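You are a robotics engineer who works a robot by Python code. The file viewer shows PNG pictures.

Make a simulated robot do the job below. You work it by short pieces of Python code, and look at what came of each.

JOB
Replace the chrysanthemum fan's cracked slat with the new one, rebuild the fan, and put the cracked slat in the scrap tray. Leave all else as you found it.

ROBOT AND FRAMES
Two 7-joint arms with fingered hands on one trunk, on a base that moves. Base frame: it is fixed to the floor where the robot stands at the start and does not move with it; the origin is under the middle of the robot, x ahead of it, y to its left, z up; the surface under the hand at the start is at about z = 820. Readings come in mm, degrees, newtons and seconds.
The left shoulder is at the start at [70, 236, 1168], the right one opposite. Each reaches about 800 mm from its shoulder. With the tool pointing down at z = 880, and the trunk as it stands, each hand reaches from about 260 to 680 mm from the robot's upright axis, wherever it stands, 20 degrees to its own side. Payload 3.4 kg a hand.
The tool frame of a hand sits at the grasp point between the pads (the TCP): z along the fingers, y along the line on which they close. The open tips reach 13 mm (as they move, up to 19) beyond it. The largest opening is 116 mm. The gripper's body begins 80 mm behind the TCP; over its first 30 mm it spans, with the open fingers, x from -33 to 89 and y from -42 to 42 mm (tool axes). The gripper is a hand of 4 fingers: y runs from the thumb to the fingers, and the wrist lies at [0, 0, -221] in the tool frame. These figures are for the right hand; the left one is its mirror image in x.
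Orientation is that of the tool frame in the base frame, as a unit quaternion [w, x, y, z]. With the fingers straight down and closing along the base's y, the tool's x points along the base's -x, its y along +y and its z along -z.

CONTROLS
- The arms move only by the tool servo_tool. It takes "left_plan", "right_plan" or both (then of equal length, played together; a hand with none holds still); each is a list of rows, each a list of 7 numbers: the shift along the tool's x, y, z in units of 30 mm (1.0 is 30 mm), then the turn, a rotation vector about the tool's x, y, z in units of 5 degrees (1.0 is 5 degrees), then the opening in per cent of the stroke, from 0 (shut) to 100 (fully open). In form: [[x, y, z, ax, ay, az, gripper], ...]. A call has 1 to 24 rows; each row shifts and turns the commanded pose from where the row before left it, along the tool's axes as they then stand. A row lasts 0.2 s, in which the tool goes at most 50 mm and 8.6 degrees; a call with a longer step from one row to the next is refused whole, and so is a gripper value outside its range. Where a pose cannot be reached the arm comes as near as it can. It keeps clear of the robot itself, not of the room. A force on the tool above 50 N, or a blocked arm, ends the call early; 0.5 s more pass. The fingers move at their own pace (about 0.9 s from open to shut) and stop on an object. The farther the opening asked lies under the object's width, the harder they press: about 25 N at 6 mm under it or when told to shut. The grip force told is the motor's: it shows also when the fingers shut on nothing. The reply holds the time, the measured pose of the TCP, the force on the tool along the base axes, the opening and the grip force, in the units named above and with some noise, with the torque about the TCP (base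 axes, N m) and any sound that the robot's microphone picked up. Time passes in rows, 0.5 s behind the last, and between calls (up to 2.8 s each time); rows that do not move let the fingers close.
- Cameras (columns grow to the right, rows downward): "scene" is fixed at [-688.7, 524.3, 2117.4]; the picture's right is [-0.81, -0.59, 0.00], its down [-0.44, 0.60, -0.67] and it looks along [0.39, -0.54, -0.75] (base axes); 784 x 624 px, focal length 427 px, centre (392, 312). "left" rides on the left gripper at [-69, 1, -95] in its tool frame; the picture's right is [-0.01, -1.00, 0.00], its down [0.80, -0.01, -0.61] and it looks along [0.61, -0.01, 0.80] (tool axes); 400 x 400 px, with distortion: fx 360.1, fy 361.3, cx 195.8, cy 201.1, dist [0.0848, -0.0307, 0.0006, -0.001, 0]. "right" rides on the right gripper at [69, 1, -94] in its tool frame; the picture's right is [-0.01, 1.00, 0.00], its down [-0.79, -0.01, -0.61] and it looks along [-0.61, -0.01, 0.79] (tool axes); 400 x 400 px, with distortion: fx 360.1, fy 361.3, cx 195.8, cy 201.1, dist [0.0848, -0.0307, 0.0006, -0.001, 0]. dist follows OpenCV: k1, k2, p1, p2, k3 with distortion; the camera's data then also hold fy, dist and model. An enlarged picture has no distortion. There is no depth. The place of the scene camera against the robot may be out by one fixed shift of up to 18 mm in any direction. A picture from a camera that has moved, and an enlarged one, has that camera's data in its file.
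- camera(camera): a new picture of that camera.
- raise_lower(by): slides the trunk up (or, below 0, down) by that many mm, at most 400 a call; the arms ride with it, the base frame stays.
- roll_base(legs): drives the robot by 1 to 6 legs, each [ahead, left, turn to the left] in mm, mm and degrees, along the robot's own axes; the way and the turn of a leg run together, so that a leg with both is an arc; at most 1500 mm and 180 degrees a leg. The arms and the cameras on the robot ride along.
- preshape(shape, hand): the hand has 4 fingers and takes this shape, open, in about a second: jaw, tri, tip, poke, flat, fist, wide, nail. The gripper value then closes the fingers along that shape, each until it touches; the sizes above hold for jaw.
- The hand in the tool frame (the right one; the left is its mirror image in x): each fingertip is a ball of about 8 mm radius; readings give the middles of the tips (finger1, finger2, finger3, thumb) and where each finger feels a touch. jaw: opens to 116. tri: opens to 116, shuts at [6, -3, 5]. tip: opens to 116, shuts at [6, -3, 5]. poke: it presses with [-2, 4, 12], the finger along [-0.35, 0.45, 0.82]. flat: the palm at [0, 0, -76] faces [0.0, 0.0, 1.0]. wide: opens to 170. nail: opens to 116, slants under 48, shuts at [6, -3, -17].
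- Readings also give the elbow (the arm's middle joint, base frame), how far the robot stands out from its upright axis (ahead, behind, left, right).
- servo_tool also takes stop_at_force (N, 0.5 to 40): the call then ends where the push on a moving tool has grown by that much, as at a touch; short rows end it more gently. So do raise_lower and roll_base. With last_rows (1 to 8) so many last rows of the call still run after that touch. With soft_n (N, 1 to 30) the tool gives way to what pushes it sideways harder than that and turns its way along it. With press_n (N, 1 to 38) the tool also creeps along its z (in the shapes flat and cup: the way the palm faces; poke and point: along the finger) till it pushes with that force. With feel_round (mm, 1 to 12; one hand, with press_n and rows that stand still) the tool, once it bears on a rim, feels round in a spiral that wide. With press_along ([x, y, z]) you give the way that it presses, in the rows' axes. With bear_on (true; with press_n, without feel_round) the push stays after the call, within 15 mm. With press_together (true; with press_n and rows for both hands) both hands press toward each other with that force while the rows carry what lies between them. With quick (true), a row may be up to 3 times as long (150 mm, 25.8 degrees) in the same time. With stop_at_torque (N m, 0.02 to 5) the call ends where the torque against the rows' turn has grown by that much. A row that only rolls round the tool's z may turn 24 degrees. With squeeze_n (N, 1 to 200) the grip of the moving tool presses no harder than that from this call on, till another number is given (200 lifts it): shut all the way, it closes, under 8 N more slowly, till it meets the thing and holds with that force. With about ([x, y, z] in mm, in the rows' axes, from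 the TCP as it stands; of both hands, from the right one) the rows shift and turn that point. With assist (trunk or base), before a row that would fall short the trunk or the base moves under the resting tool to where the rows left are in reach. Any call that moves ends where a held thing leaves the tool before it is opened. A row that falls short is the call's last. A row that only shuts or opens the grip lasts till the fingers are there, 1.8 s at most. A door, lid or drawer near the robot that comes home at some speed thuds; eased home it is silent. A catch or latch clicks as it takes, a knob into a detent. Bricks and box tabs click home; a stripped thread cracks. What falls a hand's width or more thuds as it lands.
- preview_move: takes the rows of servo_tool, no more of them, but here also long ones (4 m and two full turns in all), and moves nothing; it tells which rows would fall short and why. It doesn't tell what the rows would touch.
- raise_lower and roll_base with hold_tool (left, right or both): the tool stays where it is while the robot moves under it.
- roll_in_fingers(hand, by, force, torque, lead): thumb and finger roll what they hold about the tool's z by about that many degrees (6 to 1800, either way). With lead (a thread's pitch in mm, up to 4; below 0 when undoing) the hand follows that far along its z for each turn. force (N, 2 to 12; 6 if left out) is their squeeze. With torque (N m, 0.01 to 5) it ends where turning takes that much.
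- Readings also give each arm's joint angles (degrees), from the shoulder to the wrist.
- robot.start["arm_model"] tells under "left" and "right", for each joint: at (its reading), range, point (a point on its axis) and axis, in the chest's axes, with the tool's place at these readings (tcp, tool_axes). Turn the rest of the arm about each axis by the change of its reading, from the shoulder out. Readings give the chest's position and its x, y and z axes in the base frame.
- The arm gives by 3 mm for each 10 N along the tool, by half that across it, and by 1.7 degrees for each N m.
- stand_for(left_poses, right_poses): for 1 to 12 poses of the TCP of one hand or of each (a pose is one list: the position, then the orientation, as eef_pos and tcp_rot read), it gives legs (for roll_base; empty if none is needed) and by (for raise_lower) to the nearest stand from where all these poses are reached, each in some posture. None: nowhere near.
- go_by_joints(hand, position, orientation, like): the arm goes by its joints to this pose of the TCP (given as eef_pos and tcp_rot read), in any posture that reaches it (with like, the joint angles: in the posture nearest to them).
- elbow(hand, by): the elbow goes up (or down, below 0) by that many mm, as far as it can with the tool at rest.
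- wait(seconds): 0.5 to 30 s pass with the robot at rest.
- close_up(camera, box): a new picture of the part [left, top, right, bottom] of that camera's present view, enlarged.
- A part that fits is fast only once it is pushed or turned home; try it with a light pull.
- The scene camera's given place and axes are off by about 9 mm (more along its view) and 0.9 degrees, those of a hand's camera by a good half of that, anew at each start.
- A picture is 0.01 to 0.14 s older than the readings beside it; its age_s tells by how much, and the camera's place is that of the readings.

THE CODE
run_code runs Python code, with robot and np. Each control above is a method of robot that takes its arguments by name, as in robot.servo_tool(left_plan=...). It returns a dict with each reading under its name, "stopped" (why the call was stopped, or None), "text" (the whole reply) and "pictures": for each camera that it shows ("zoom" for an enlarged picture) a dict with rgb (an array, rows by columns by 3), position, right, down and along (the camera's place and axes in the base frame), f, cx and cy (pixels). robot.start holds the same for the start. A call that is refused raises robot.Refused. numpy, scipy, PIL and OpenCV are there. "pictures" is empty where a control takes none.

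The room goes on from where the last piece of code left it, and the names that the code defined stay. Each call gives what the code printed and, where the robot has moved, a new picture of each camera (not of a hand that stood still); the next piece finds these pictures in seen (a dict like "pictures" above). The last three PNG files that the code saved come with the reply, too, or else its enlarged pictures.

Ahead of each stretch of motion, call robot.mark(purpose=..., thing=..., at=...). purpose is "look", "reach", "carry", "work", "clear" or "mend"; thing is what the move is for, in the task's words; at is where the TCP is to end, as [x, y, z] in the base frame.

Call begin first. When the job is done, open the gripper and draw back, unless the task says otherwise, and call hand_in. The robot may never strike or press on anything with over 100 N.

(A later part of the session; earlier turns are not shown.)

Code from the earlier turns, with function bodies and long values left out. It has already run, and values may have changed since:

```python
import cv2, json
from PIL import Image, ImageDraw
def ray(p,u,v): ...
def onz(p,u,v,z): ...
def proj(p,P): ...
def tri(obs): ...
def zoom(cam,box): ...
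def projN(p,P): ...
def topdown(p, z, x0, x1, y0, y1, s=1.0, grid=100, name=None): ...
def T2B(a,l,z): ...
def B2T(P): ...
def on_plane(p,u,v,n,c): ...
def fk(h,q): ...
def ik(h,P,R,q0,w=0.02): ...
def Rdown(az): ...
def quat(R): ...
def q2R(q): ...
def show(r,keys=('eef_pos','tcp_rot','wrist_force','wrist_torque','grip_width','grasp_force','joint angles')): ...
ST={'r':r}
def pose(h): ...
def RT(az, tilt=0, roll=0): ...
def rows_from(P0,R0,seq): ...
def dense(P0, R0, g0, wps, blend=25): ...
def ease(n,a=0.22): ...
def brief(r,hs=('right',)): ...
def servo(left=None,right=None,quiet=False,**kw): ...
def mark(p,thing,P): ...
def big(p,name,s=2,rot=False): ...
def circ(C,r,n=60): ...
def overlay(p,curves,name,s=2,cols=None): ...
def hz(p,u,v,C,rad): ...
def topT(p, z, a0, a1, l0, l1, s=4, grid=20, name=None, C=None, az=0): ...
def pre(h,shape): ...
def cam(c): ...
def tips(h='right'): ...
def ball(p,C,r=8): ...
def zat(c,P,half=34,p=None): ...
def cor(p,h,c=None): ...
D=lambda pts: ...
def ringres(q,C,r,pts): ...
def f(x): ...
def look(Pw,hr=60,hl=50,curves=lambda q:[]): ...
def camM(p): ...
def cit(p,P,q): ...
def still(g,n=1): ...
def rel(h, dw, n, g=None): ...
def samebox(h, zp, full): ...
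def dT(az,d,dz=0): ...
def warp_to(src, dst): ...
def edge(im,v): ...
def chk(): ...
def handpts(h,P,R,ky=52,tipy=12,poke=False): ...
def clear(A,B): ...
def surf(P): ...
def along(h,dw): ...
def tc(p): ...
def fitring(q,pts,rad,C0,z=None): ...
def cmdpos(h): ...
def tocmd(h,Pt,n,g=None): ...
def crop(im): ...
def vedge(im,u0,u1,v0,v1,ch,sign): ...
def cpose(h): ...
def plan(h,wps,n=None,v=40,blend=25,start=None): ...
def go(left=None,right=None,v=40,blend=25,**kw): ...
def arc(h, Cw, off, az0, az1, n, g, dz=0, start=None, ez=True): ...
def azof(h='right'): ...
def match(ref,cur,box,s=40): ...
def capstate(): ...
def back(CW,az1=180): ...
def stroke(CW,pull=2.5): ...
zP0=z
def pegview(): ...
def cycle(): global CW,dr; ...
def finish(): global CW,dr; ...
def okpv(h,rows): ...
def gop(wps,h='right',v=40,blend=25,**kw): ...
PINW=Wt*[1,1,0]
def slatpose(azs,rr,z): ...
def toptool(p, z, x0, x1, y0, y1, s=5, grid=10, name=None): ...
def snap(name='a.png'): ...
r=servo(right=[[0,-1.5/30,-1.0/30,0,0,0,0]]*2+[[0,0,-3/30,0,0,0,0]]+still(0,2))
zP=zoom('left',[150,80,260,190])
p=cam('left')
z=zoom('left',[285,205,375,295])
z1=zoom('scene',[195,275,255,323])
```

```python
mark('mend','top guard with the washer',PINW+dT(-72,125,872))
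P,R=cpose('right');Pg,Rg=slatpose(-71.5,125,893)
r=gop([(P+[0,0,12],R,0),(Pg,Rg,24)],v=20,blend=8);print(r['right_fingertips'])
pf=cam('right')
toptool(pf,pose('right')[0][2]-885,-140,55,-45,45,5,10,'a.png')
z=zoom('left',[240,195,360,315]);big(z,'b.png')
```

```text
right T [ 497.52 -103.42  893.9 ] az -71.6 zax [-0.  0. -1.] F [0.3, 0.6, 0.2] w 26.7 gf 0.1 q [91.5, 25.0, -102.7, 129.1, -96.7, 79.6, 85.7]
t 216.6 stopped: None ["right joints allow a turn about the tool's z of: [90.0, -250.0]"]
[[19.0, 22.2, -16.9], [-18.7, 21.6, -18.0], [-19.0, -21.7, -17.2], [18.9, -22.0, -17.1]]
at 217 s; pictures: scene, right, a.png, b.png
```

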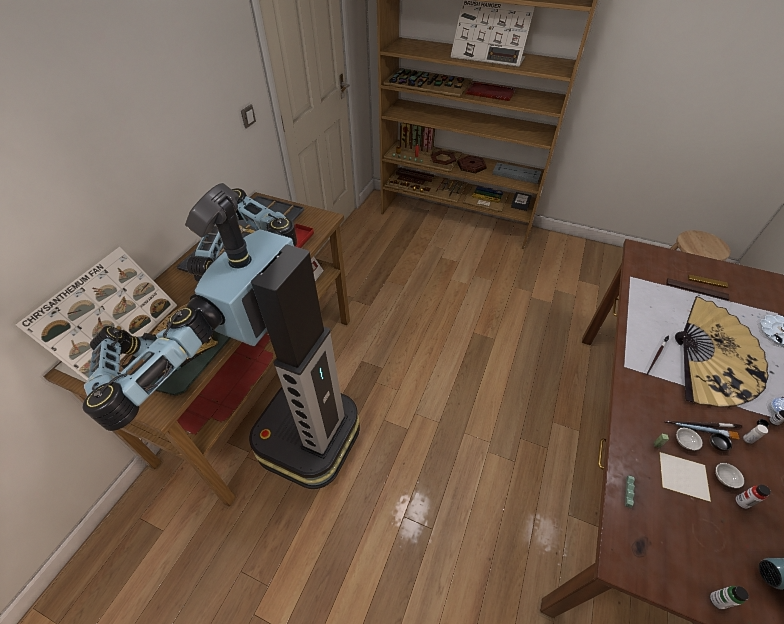

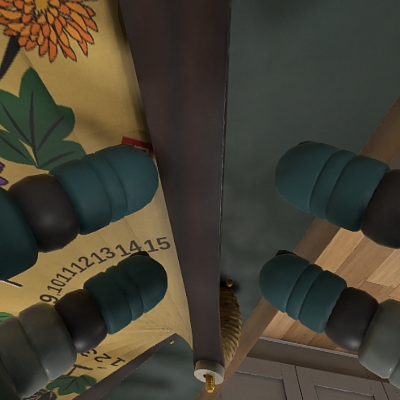

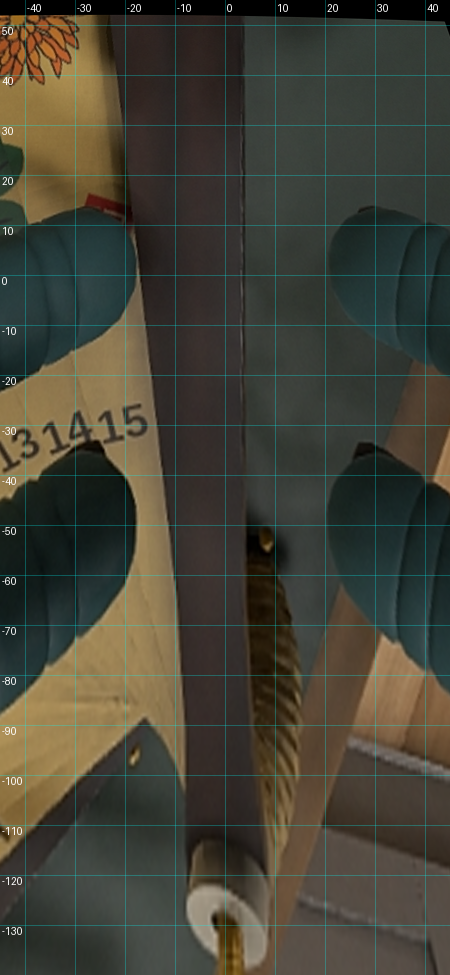

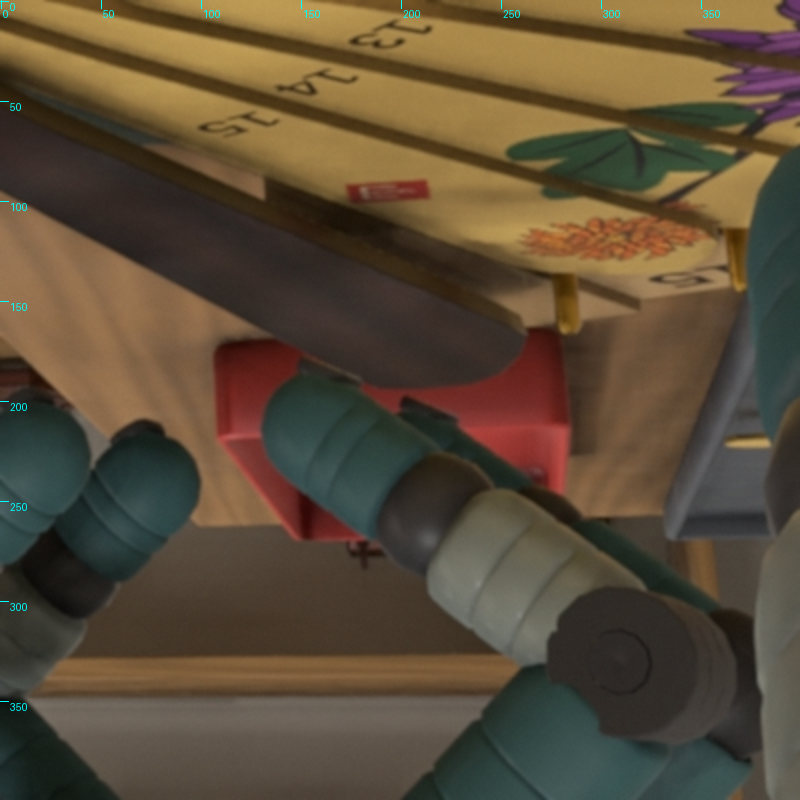

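```python
P,R=pose('right');Pg=P+R@[0,-7.2,0];Pg[2]=868.5;Rg=RT(-68.3)
r=gop([(Pg+[0,0,10],Rg,24),(Pg,Rg,24)],v=12,blend=5)
toptool(cam('right'),pose('right')[0][2]-885,-110,50,-45,45,5,10,'c.png')
r=servo(right=[[0,-1.5/30,0,0,0,0,24]]*3+still(24,1))
toptool(cam('right'),pose('right')[0][2]-880,-110,50,-45,45,5,10,'b.png')
snap('a.png')
```

```text
right T [ 504.82 -100.55  866.8 ] az -68.1 zax [ 0.01 -0.01 -1.  ] F [0.5, -1.6, -0.2] w 27.3 gf 0.1 q [89.2, 23.4, -105.7, 126.1, -100.5, 77.9, 81.7]
t 217.6 stopped: None ["right joints allow a turn about the tool's z of: [90.0, -250.0]"]
right T [508.61 -98.73 868.8 ] az -68.1 zax [ 0.01 -0.01 -1.  ] F [0.1, 0.0, 0.1] w 27.3 gf 0.0 q [89.2, 23.2, -105.6, 125.2, -100.2, 77.8, 81.0]
t 218.5 stopped: None ["right joints allow a turn about the tool's z of: [90.0, -250.0]"]
at 219 s; pictures: scene, right, c.png, b.png, a.png
```

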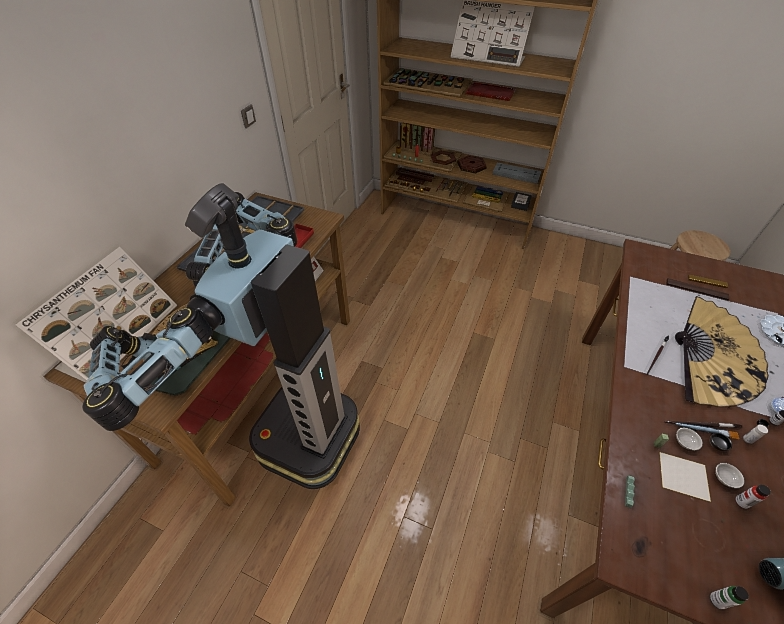

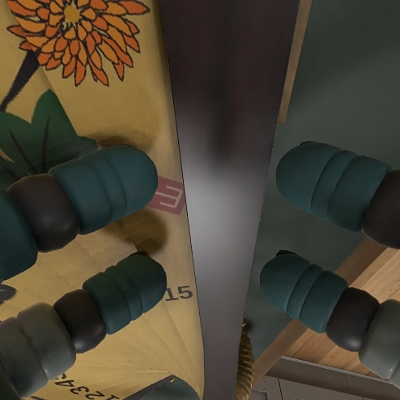

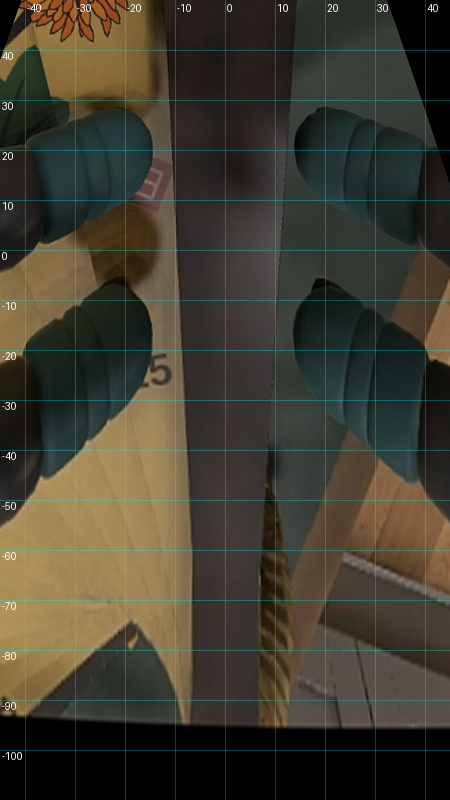

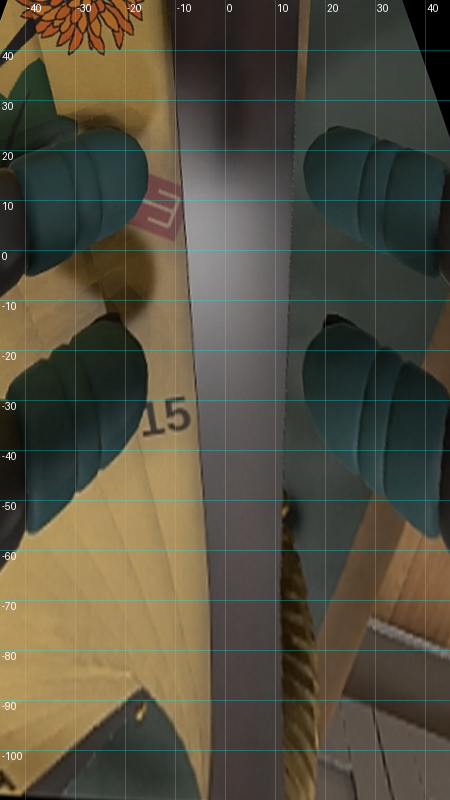

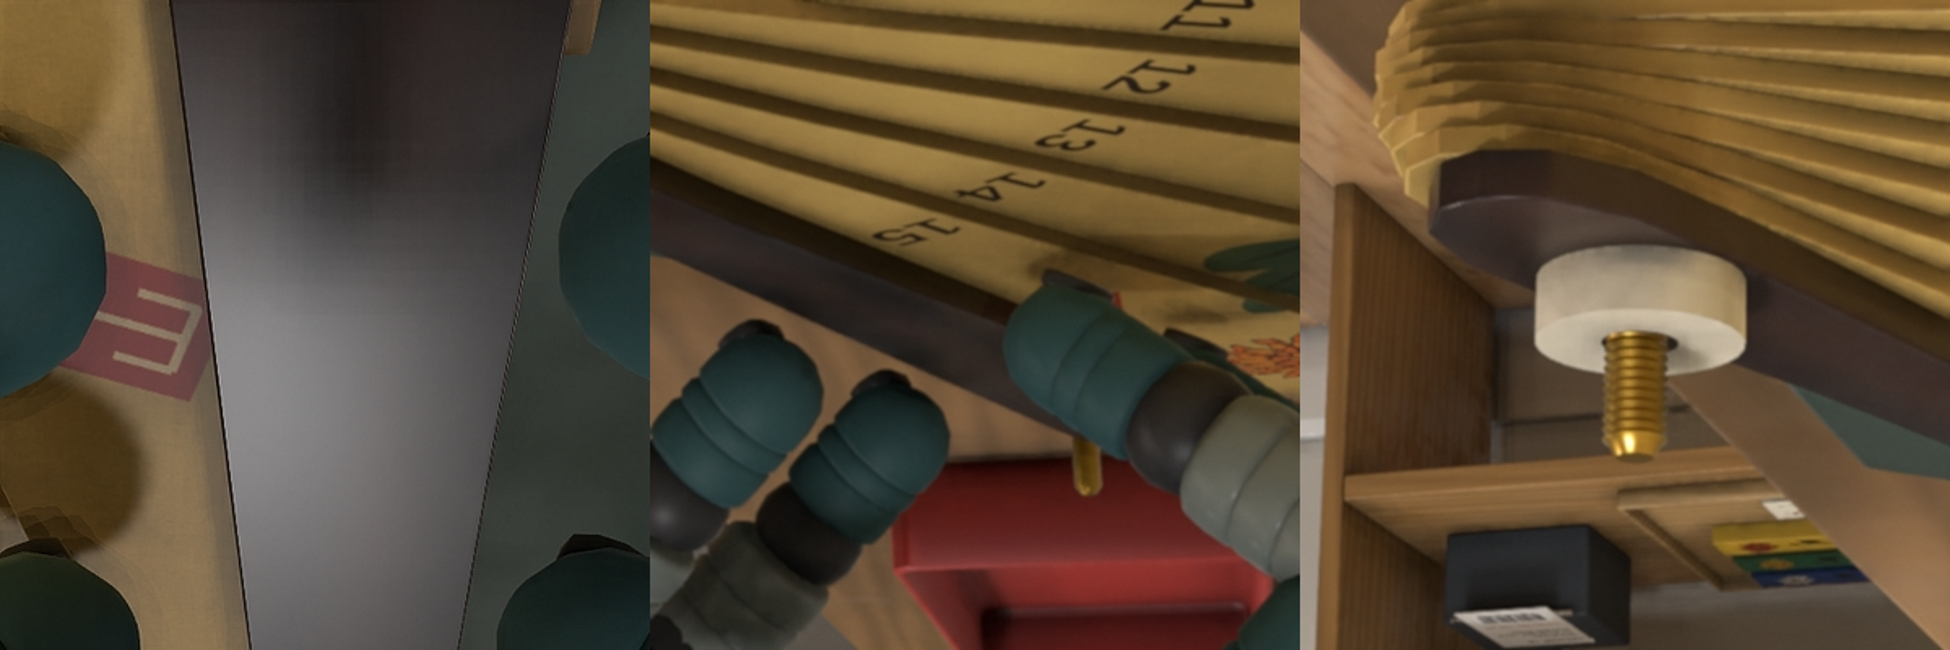

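```python
import inspect
p=cam('scene'); p=cam('right'); p=cam('left')
```

```text
at 219 s; pictures: none, as the robot has not moved
```

```python
ps=cam('scene');pr=cam('right');pl=cam('left')
Image.fromarray(np.hstack([np.array(big(pr,None,2)),np.array(big(pl,None,2))])).save('a.png')
snap('b.png')
u,v=proj(ps,T2B(600,-250,840))
z=zoom('scene',[u-130,v-110,u+130,v+110]);Image.fromarray(z['rgb']).save('c.png')
brief(ST['r'],('left','right'))
print(ST['r']['right_fingertips'])
```

```text
left T [497.55 147.93 926.9 ] az -107.9 zax [-0.06 -0.56 -0.83] F [0.3, 0.1, -0.2] w 115.6 gf 0.1 q [76.4, 95.2, -90.6, 134.7, -65.3, 68.3, 13.2]
right T [508.61 -98.73 868.8 ] az -68.1 zax [ 0.01 -0.01 -1.  ] F [0.1, 0.0, 0.1] w 27.3 gf 0.0 q [89.2, 23.2, -105.6, 125.2, -100.2, 77.8, 81.0]
t 218.5 stopped: None ["right joints allow a turn about the tool's z of: [90.0, -250.0]"]
[[19.0, 22.2, -16.9], [-18.7, 21.6, -18.0], [-19.0, -21.7, -17.2], [18.9, -22.0, -17.1]]
at 219 s; pictures: a.png, b.png, c.png
```

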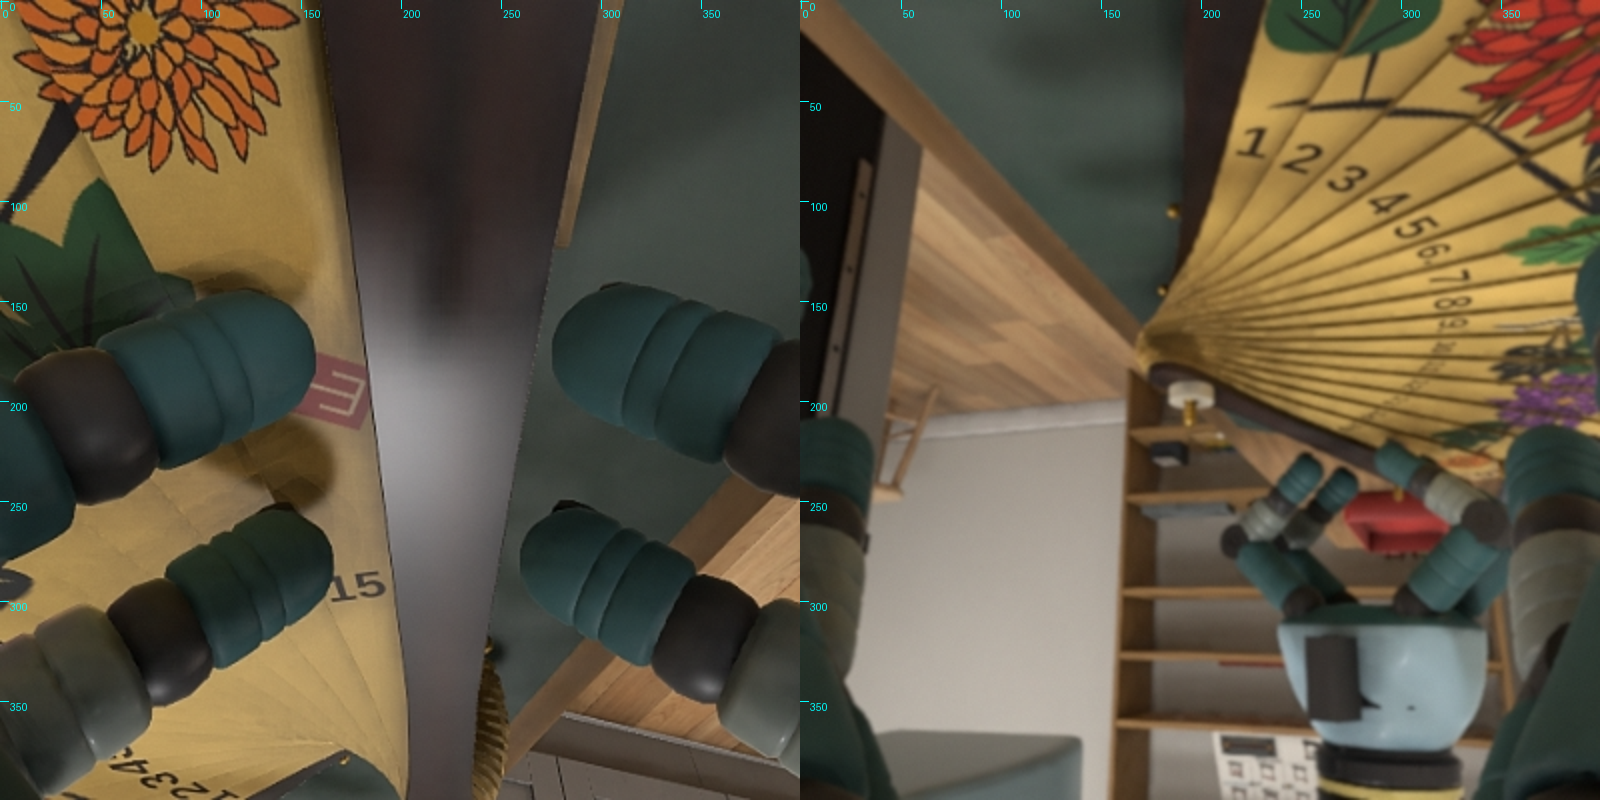

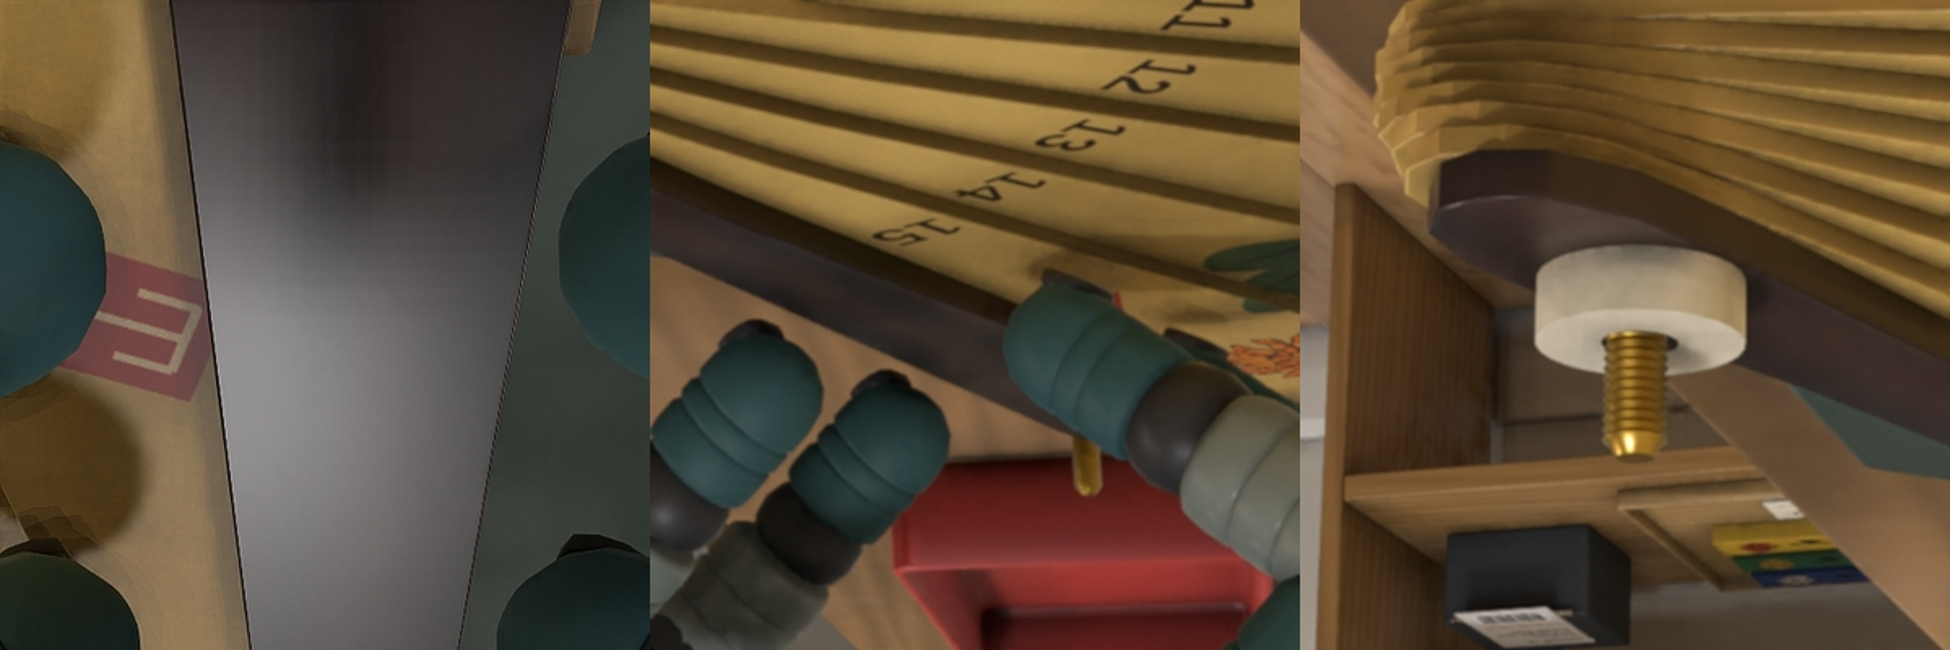

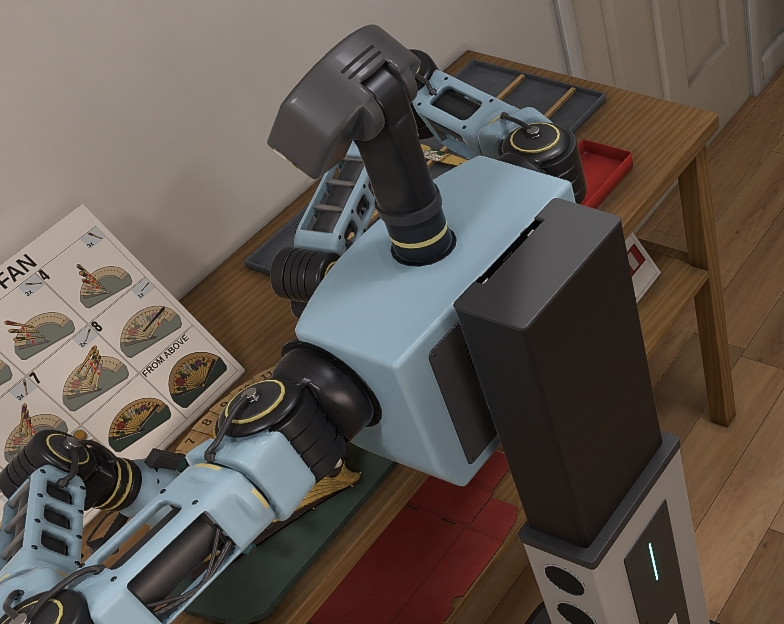

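```python
T=tips('right')
pl=cam('left')
zs=[zat('left',(T[0]+T[1])/2+[0,0,-3],20,pl),zat('left',(T[2]+T[3])/2+[0,0,-3],20,pl)]
Image.fromarray(np.hstack([z['rgb'] for z in zs])).resize((1800,900),Image.BICUBIC).save('a.png')
zr=[zoom('right',[110,130,180,200]),zoom('right',[260,125,330,195])]
Image.fromarray(np.hstack([z['rgb'] for z in zr])).resize((1800,900),Image.BICUBIC).save('b.png')
print(zs[0]['rgb'].shape,zs[0]['f'],B2T(np.array(pl['position'])),[B2T(t) for t in T])
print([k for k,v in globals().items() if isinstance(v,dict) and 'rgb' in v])
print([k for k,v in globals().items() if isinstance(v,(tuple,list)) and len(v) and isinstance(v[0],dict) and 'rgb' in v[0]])
```

```text
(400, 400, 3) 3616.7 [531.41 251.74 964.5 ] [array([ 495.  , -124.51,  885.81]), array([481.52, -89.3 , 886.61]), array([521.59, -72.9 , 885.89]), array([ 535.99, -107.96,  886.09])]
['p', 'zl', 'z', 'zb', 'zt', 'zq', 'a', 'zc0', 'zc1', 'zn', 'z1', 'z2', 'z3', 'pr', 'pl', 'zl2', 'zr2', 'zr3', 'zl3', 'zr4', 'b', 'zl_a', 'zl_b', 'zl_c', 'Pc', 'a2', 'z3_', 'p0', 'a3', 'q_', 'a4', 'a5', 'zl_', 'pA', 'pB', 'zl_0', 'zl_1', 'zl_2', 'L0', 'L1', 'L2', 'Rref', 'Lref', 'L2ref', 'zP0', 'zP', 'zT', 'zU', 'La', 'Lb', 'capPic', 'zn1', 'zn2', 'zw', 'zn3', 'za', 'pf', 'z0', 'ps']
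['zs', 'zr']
at 219 s; pictures: a.png, b.png
```

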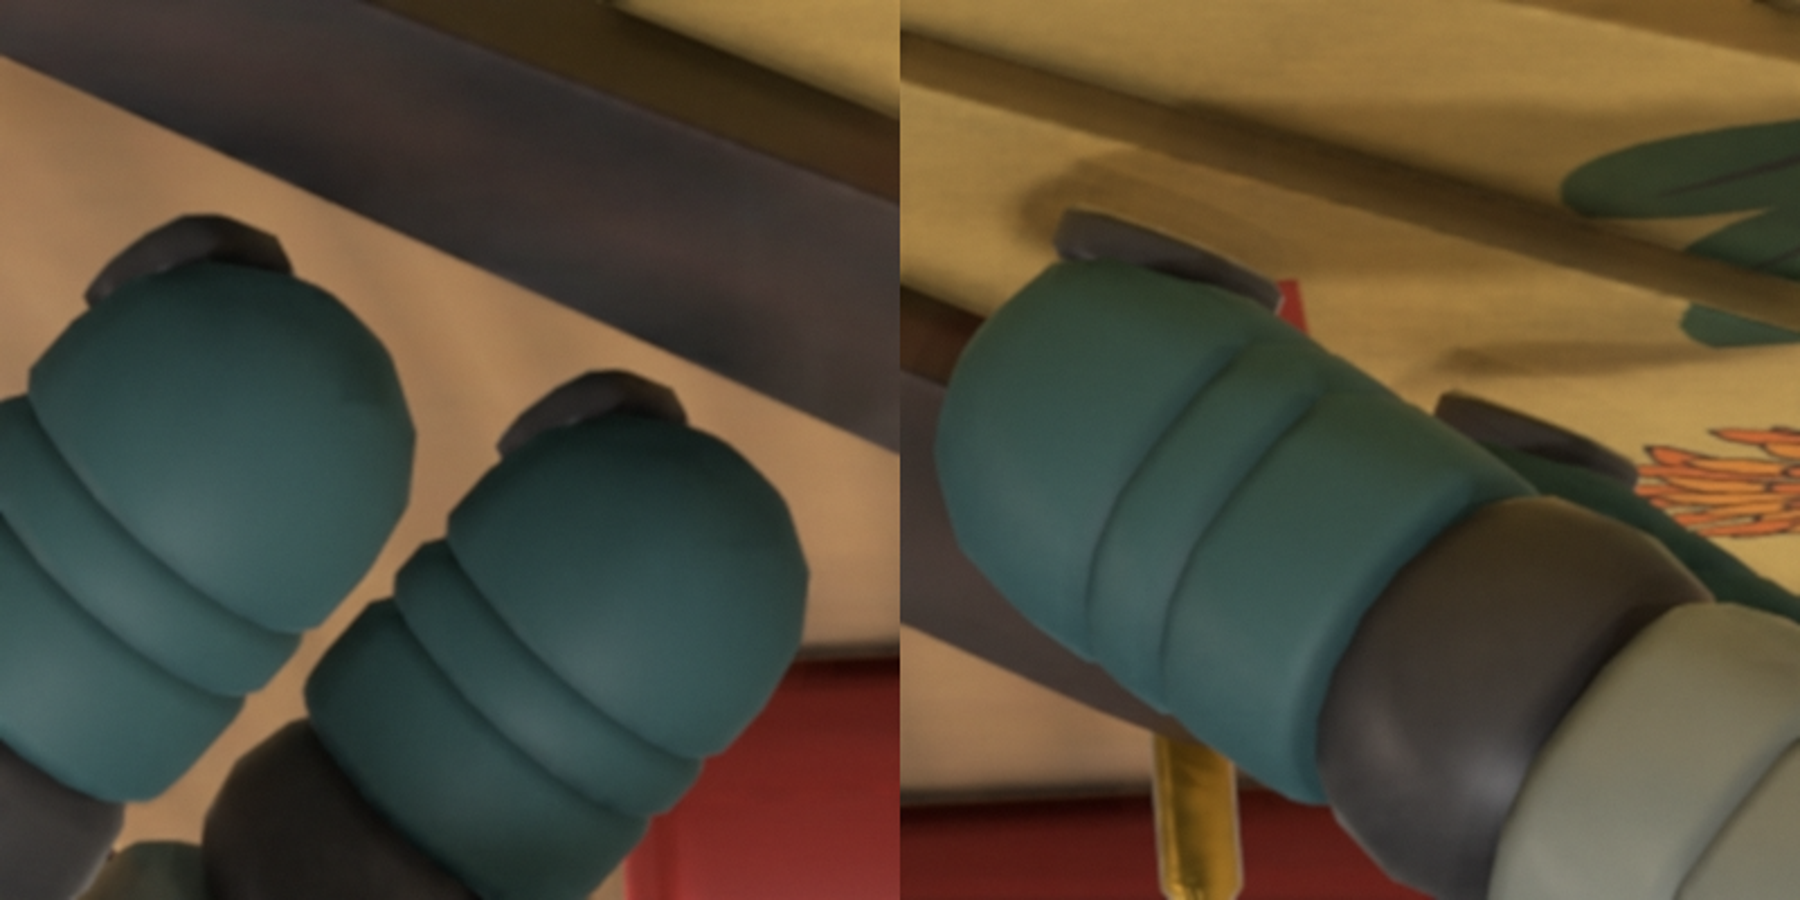

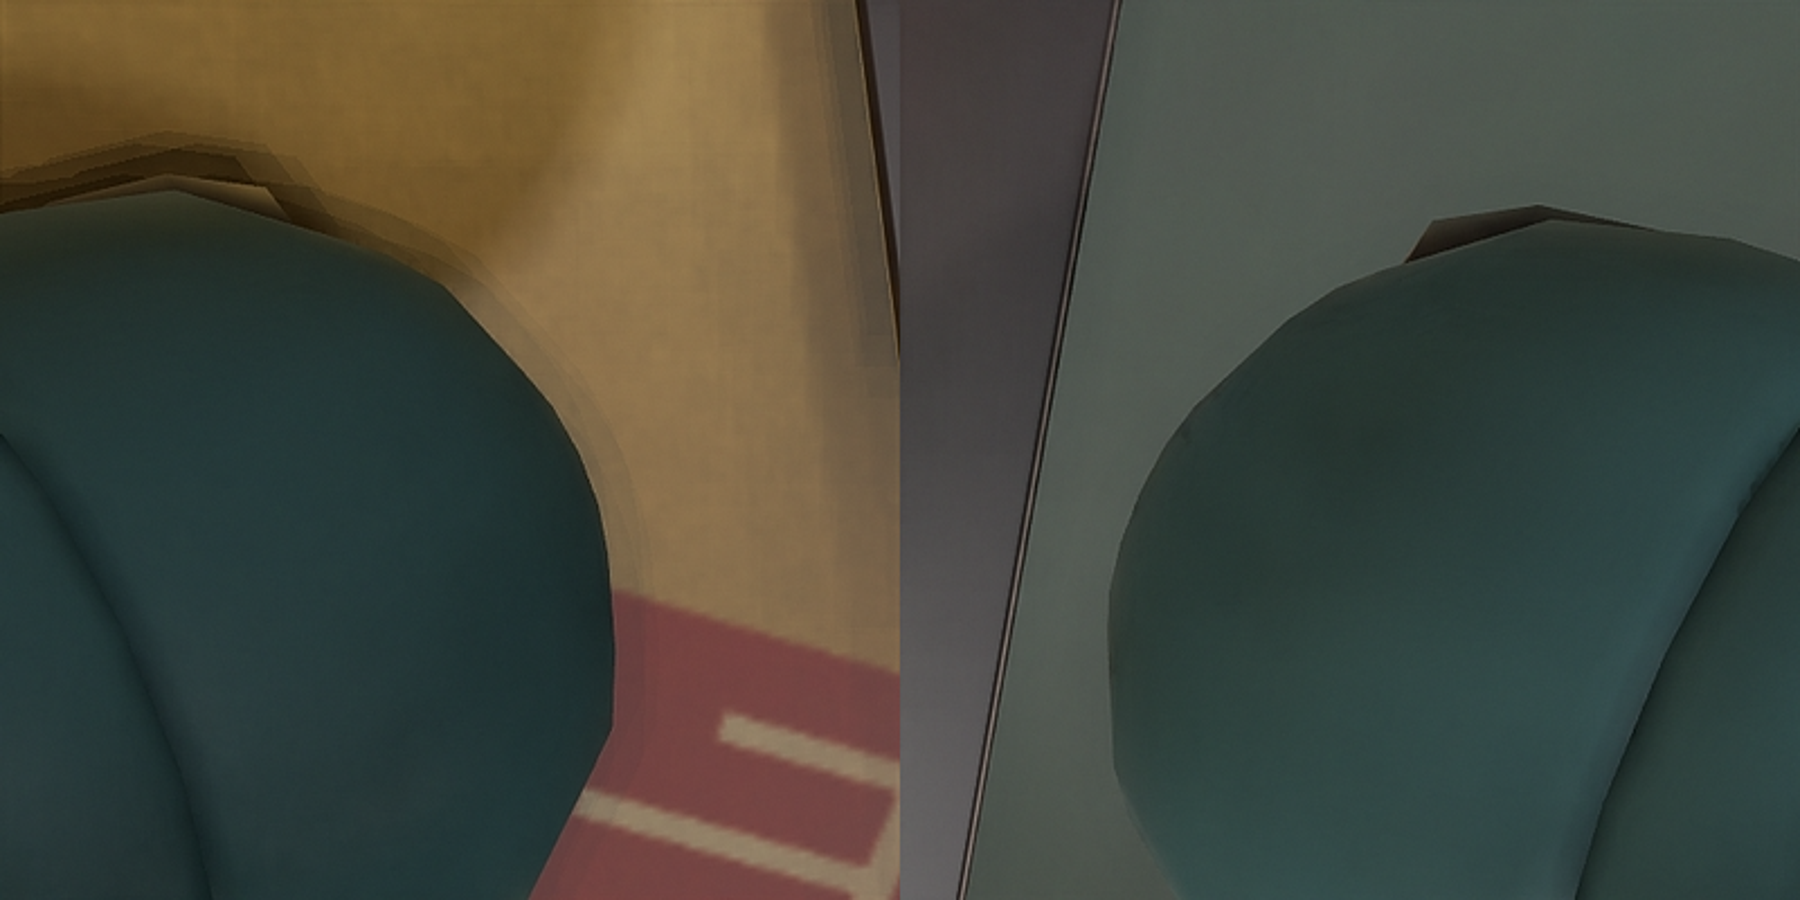

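```python
names=['zn1','zn2','zw','zn3','za','pf']
ims=[]
for n in names:
    im=Image.fromarray(globals()[n]['rgb']).resize((600,600),Image.BICUBIC);ImageDraw.Draw(im).text((5,5),n+' '+str(B2T(np.array(globals()[n]['position'])).round(1)),fill=(0,255,255));ims.append(np.array(im))
Image.fromarray(np.vstack([np.hstack(ims[:3]),np.hstack(ims[3:])])).save('a.png')
print(robot.start.keys())
print(ST['r']['text'])
```

```text
dict_keys(['stopped', 'text', 't', 'left_eef_pos', 'left_tcp_rot', 'left_wrist_force', 'left_wrist_torque', 'left_grip_width', 'left_grasp_force', 'left_shape', 'left_fingertips', 'left_joint angles', 'left_elbow', 'right_eef_pos', 'right_tcp_rot', 'right_wrist_force', 'right_wrist_torque', 'right_grip_width', 'right_grasp_force', 'right_shape', 'right_fingertips', 'right_joint angles', 'right_elbow', 'trunk travel left (down, up)', 'robot x, y, heading', 'stands out', 'chest position', 'chest axes', 'pictures', 'arm_model'])
t: 218.5
left_eef_pos: [453.3, 252.9, 926.9]
left_tcp_rot: [-0.219, -0.643, 0.707, -0.196]
left_wrist_force: [0.3, 0.1, -0.2]
left_wrist_torque: [-0.02, 0.03, 0.01]
left_grip_width: 115.6
left_grasp_force: 0.1
left_shape: jaw
left_fingertips: [[-18.8, 65.9, 5.3], [18.7, 66.1, 4.1], [19.1, -66.1, 5.1], [-17.7, -65.3, 4.3]]
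left_joint angles: [76.4, 95.2, -90.6, 134.7, -65.3, 68.3, 13.2]
left_elbow: [187.9, 490.5, 1169.0]
right_eef_pos: [517.9, 14.6, 868.8]
right_tcp_rot: [0.001, 0.885, -0.466, 0.004]
right_wrist_force: [0.1, 0.0, 0.1]
right_wrist_torque: [-0.02, 0.0, -0.02]
right_grip_width: 27.3
right_grasp_force: 0.0
right_shape: nail
right_fingertips: [[19.0, 22.2, -16.9], [-18.7, 21.6, -18.0], [-19.0, -21.7, -17.2], [18.9, -22.0, -17.1]]
right_joint angles: [89.2, 23.2, -105.6, 125.2, -100.2, 77.8, 81.0]
right_elbow: [617.3, -266.1, 1160.1]
right joints allow a turn about the tool's z of: [90.0, -250.0]
trunk travel left (down, up): [-679.0, 261.0]
robot x, y, heading: [222.6, -23.7, 12.2]
stands out: [394.0, 263.0, 577.0, 380.0]
chest position: [226.9, -22.7, 1173.0]
chest axes: [[0.9777, 0.21, -0.0019], [-0.21, 0.9777, -0.0011], [0.0017, 0.0015, 1.0]]
at 219 s; pictures: a.png
```

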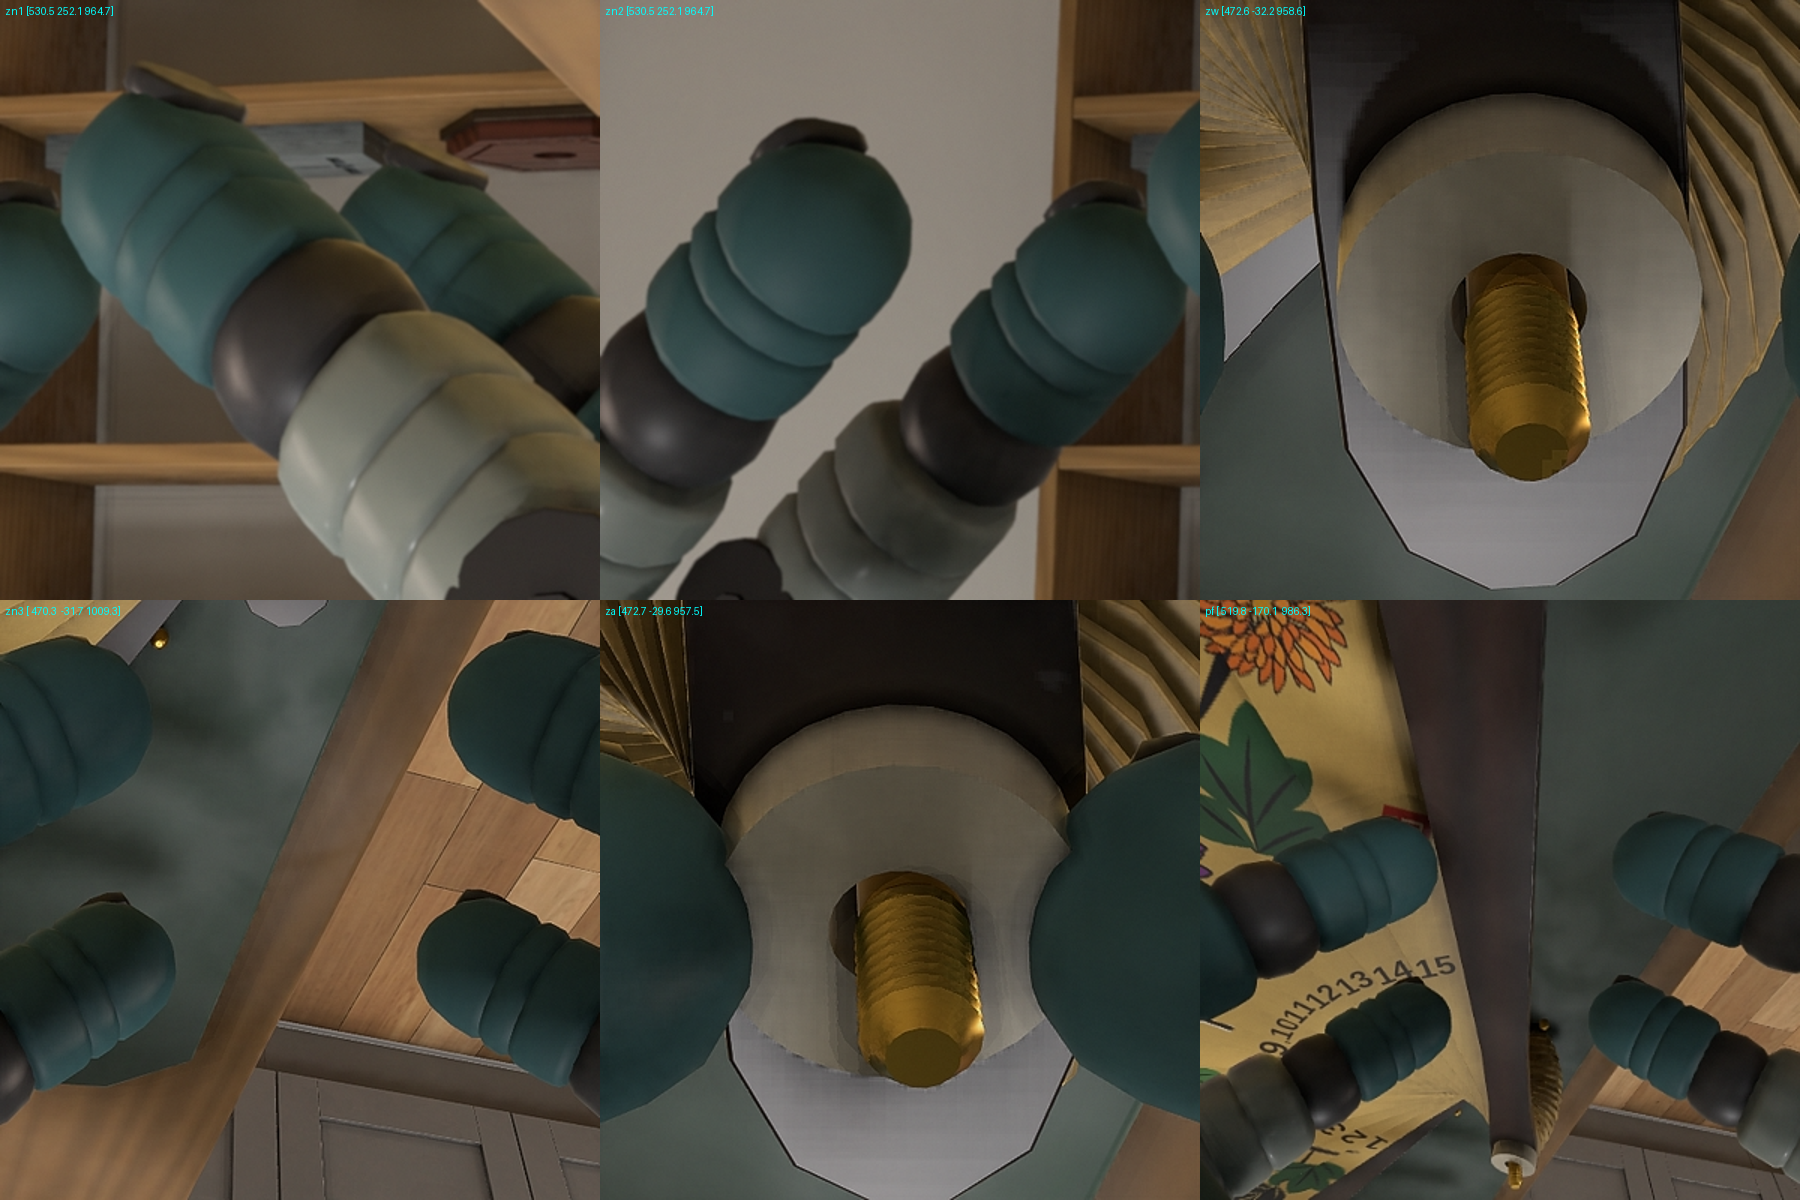

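```python
pr=cam('right')
P,R=pose('right');print(B2T(P),B2T(cmdpos('right')),R[:,2])
zt_=P[2]-878
I=toptool(pr,zt_,-130,60,-40,40,s=6,grid=10,name='a.png')
im=toptool(pr,zt_,-130,60,-40,40,s=10,grid=0).astype(float)
for x in [50,40,30,19,6,-6,-19,-30,-44,-60,-80,-100]:
    row=im[int((60-x)*10)-3:int((60-x)*10)+3].mean(0)
    g=np.linalg.norm(np.diff(cv2.GaussianBlur(row[None],(5,1),1)[0],axis=0),axis=1)
    ys=-40+(np.arange(len(g))+1)/10
    m1=(ys>-12)&(ys<-1);m2=(ys>8)&(ys<19)
    a_,b_=ys[m1][g[m1].argmax()],ys[m2][g[m2].argmax()]
    print(x,round(a_,1),round(b_,1),'c',round((a_+b_)/2,2),'w',round(b_-a_,1))
print(R.T@(PINW+[0,0,878]-P))
```

```text
[508.61 -98.73 868.8 ] [508.8  -99.94 868.95] [ 0.01 -0.01 -1.  ]
50 -11.9 15.5 c 1.8 w 27.4
40 -10.7 17.1 c 3.2 w 27.8
30 -10.1 14.7 c 2.3 w 24.8
19 -9.0 17.2 c 4.1 w 26.2
6 -8.2 13.6 c 2.7 w 21.8
-6 -7.3 13.4 c 3.05 w 20.7
-19 -6.3 12.9 c 3.3 w 19.2
-30 -6.1 16.2 c 5.05 w 22.3
-44 -5.2 11.9 c 3.35 w 17.1
-60 -3.9 11.7 c 3.9 w 15.6
-80 -2.9 11.8 c 4.45 w 14.7
-100 -2.8 18.5 c 7.85 w 21.3
[-124.85    4.66  -10.21]
at 219 s; pictures: scene, a.png
```

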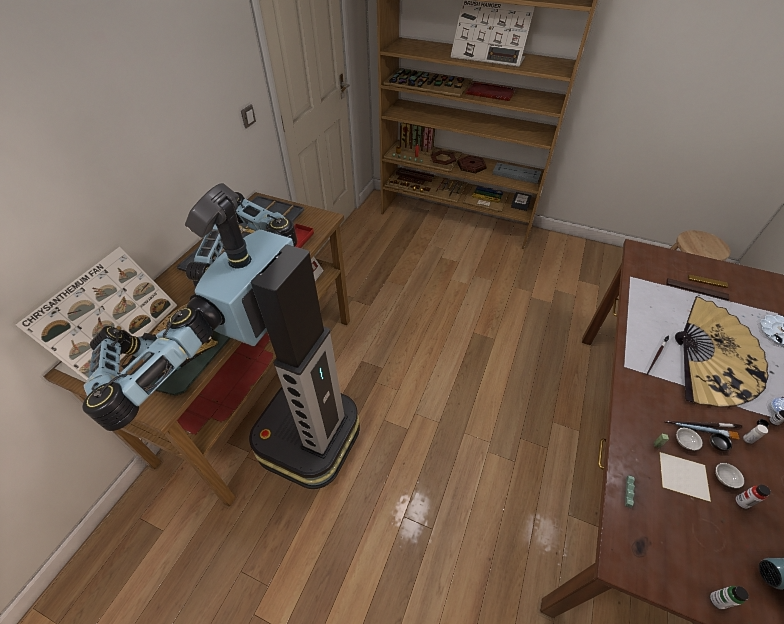

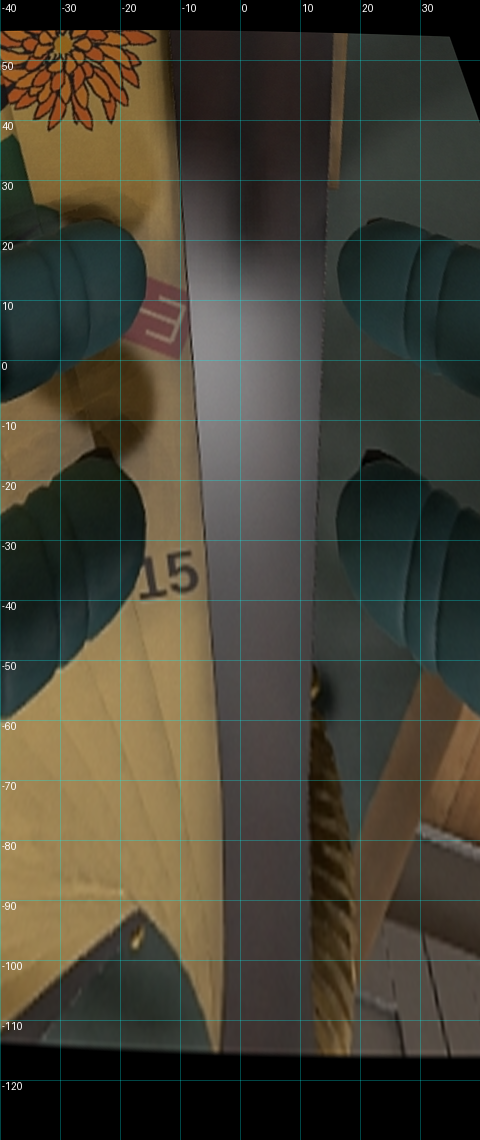

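```python
P,R=pose('right');Pc=cmdpos('right')
Pt=(P+Pc)/2+R@np.array([-25,3.35,0]);Pt[2]=866.4
mark('reach','top guard with washer',Pt)
rows=plan('right',[(Pt,RT(-67.3),16)],n=4)
r=servo(right=rows+still(16,1));print(r['right_fingertips'],B2T(Pt))
snap('a.png')
pr=cam('right');P,R=pose('right')
toptool(pr,P[2]-878,-115,50,-40,40,s=6,grid=10,name='b.png')
```

```text
right T [496.04 -76.14 866.4 ] az -67.8 zax [ 0.  0. -1.] F [0.1, 0.4, 0.1] w 18.6 gf 0.0 q [88.0, 18.2, -104.9, 123.5, -100.5, 78.1, 83.8]
t 220.0 stopped: None ["right joints allow a turn about the tool's z of: [90.0, -250.0]"]
[[18.4, 16.9, -17.7], [-18.6, 16.3, -17.1], [-18.6, -16.7, -16.4], [19.6, -17.9, -17.2]] [496.29 -77.38 866.4 ]
at 220 s; pictures: scene, right, a.png, b.png
```

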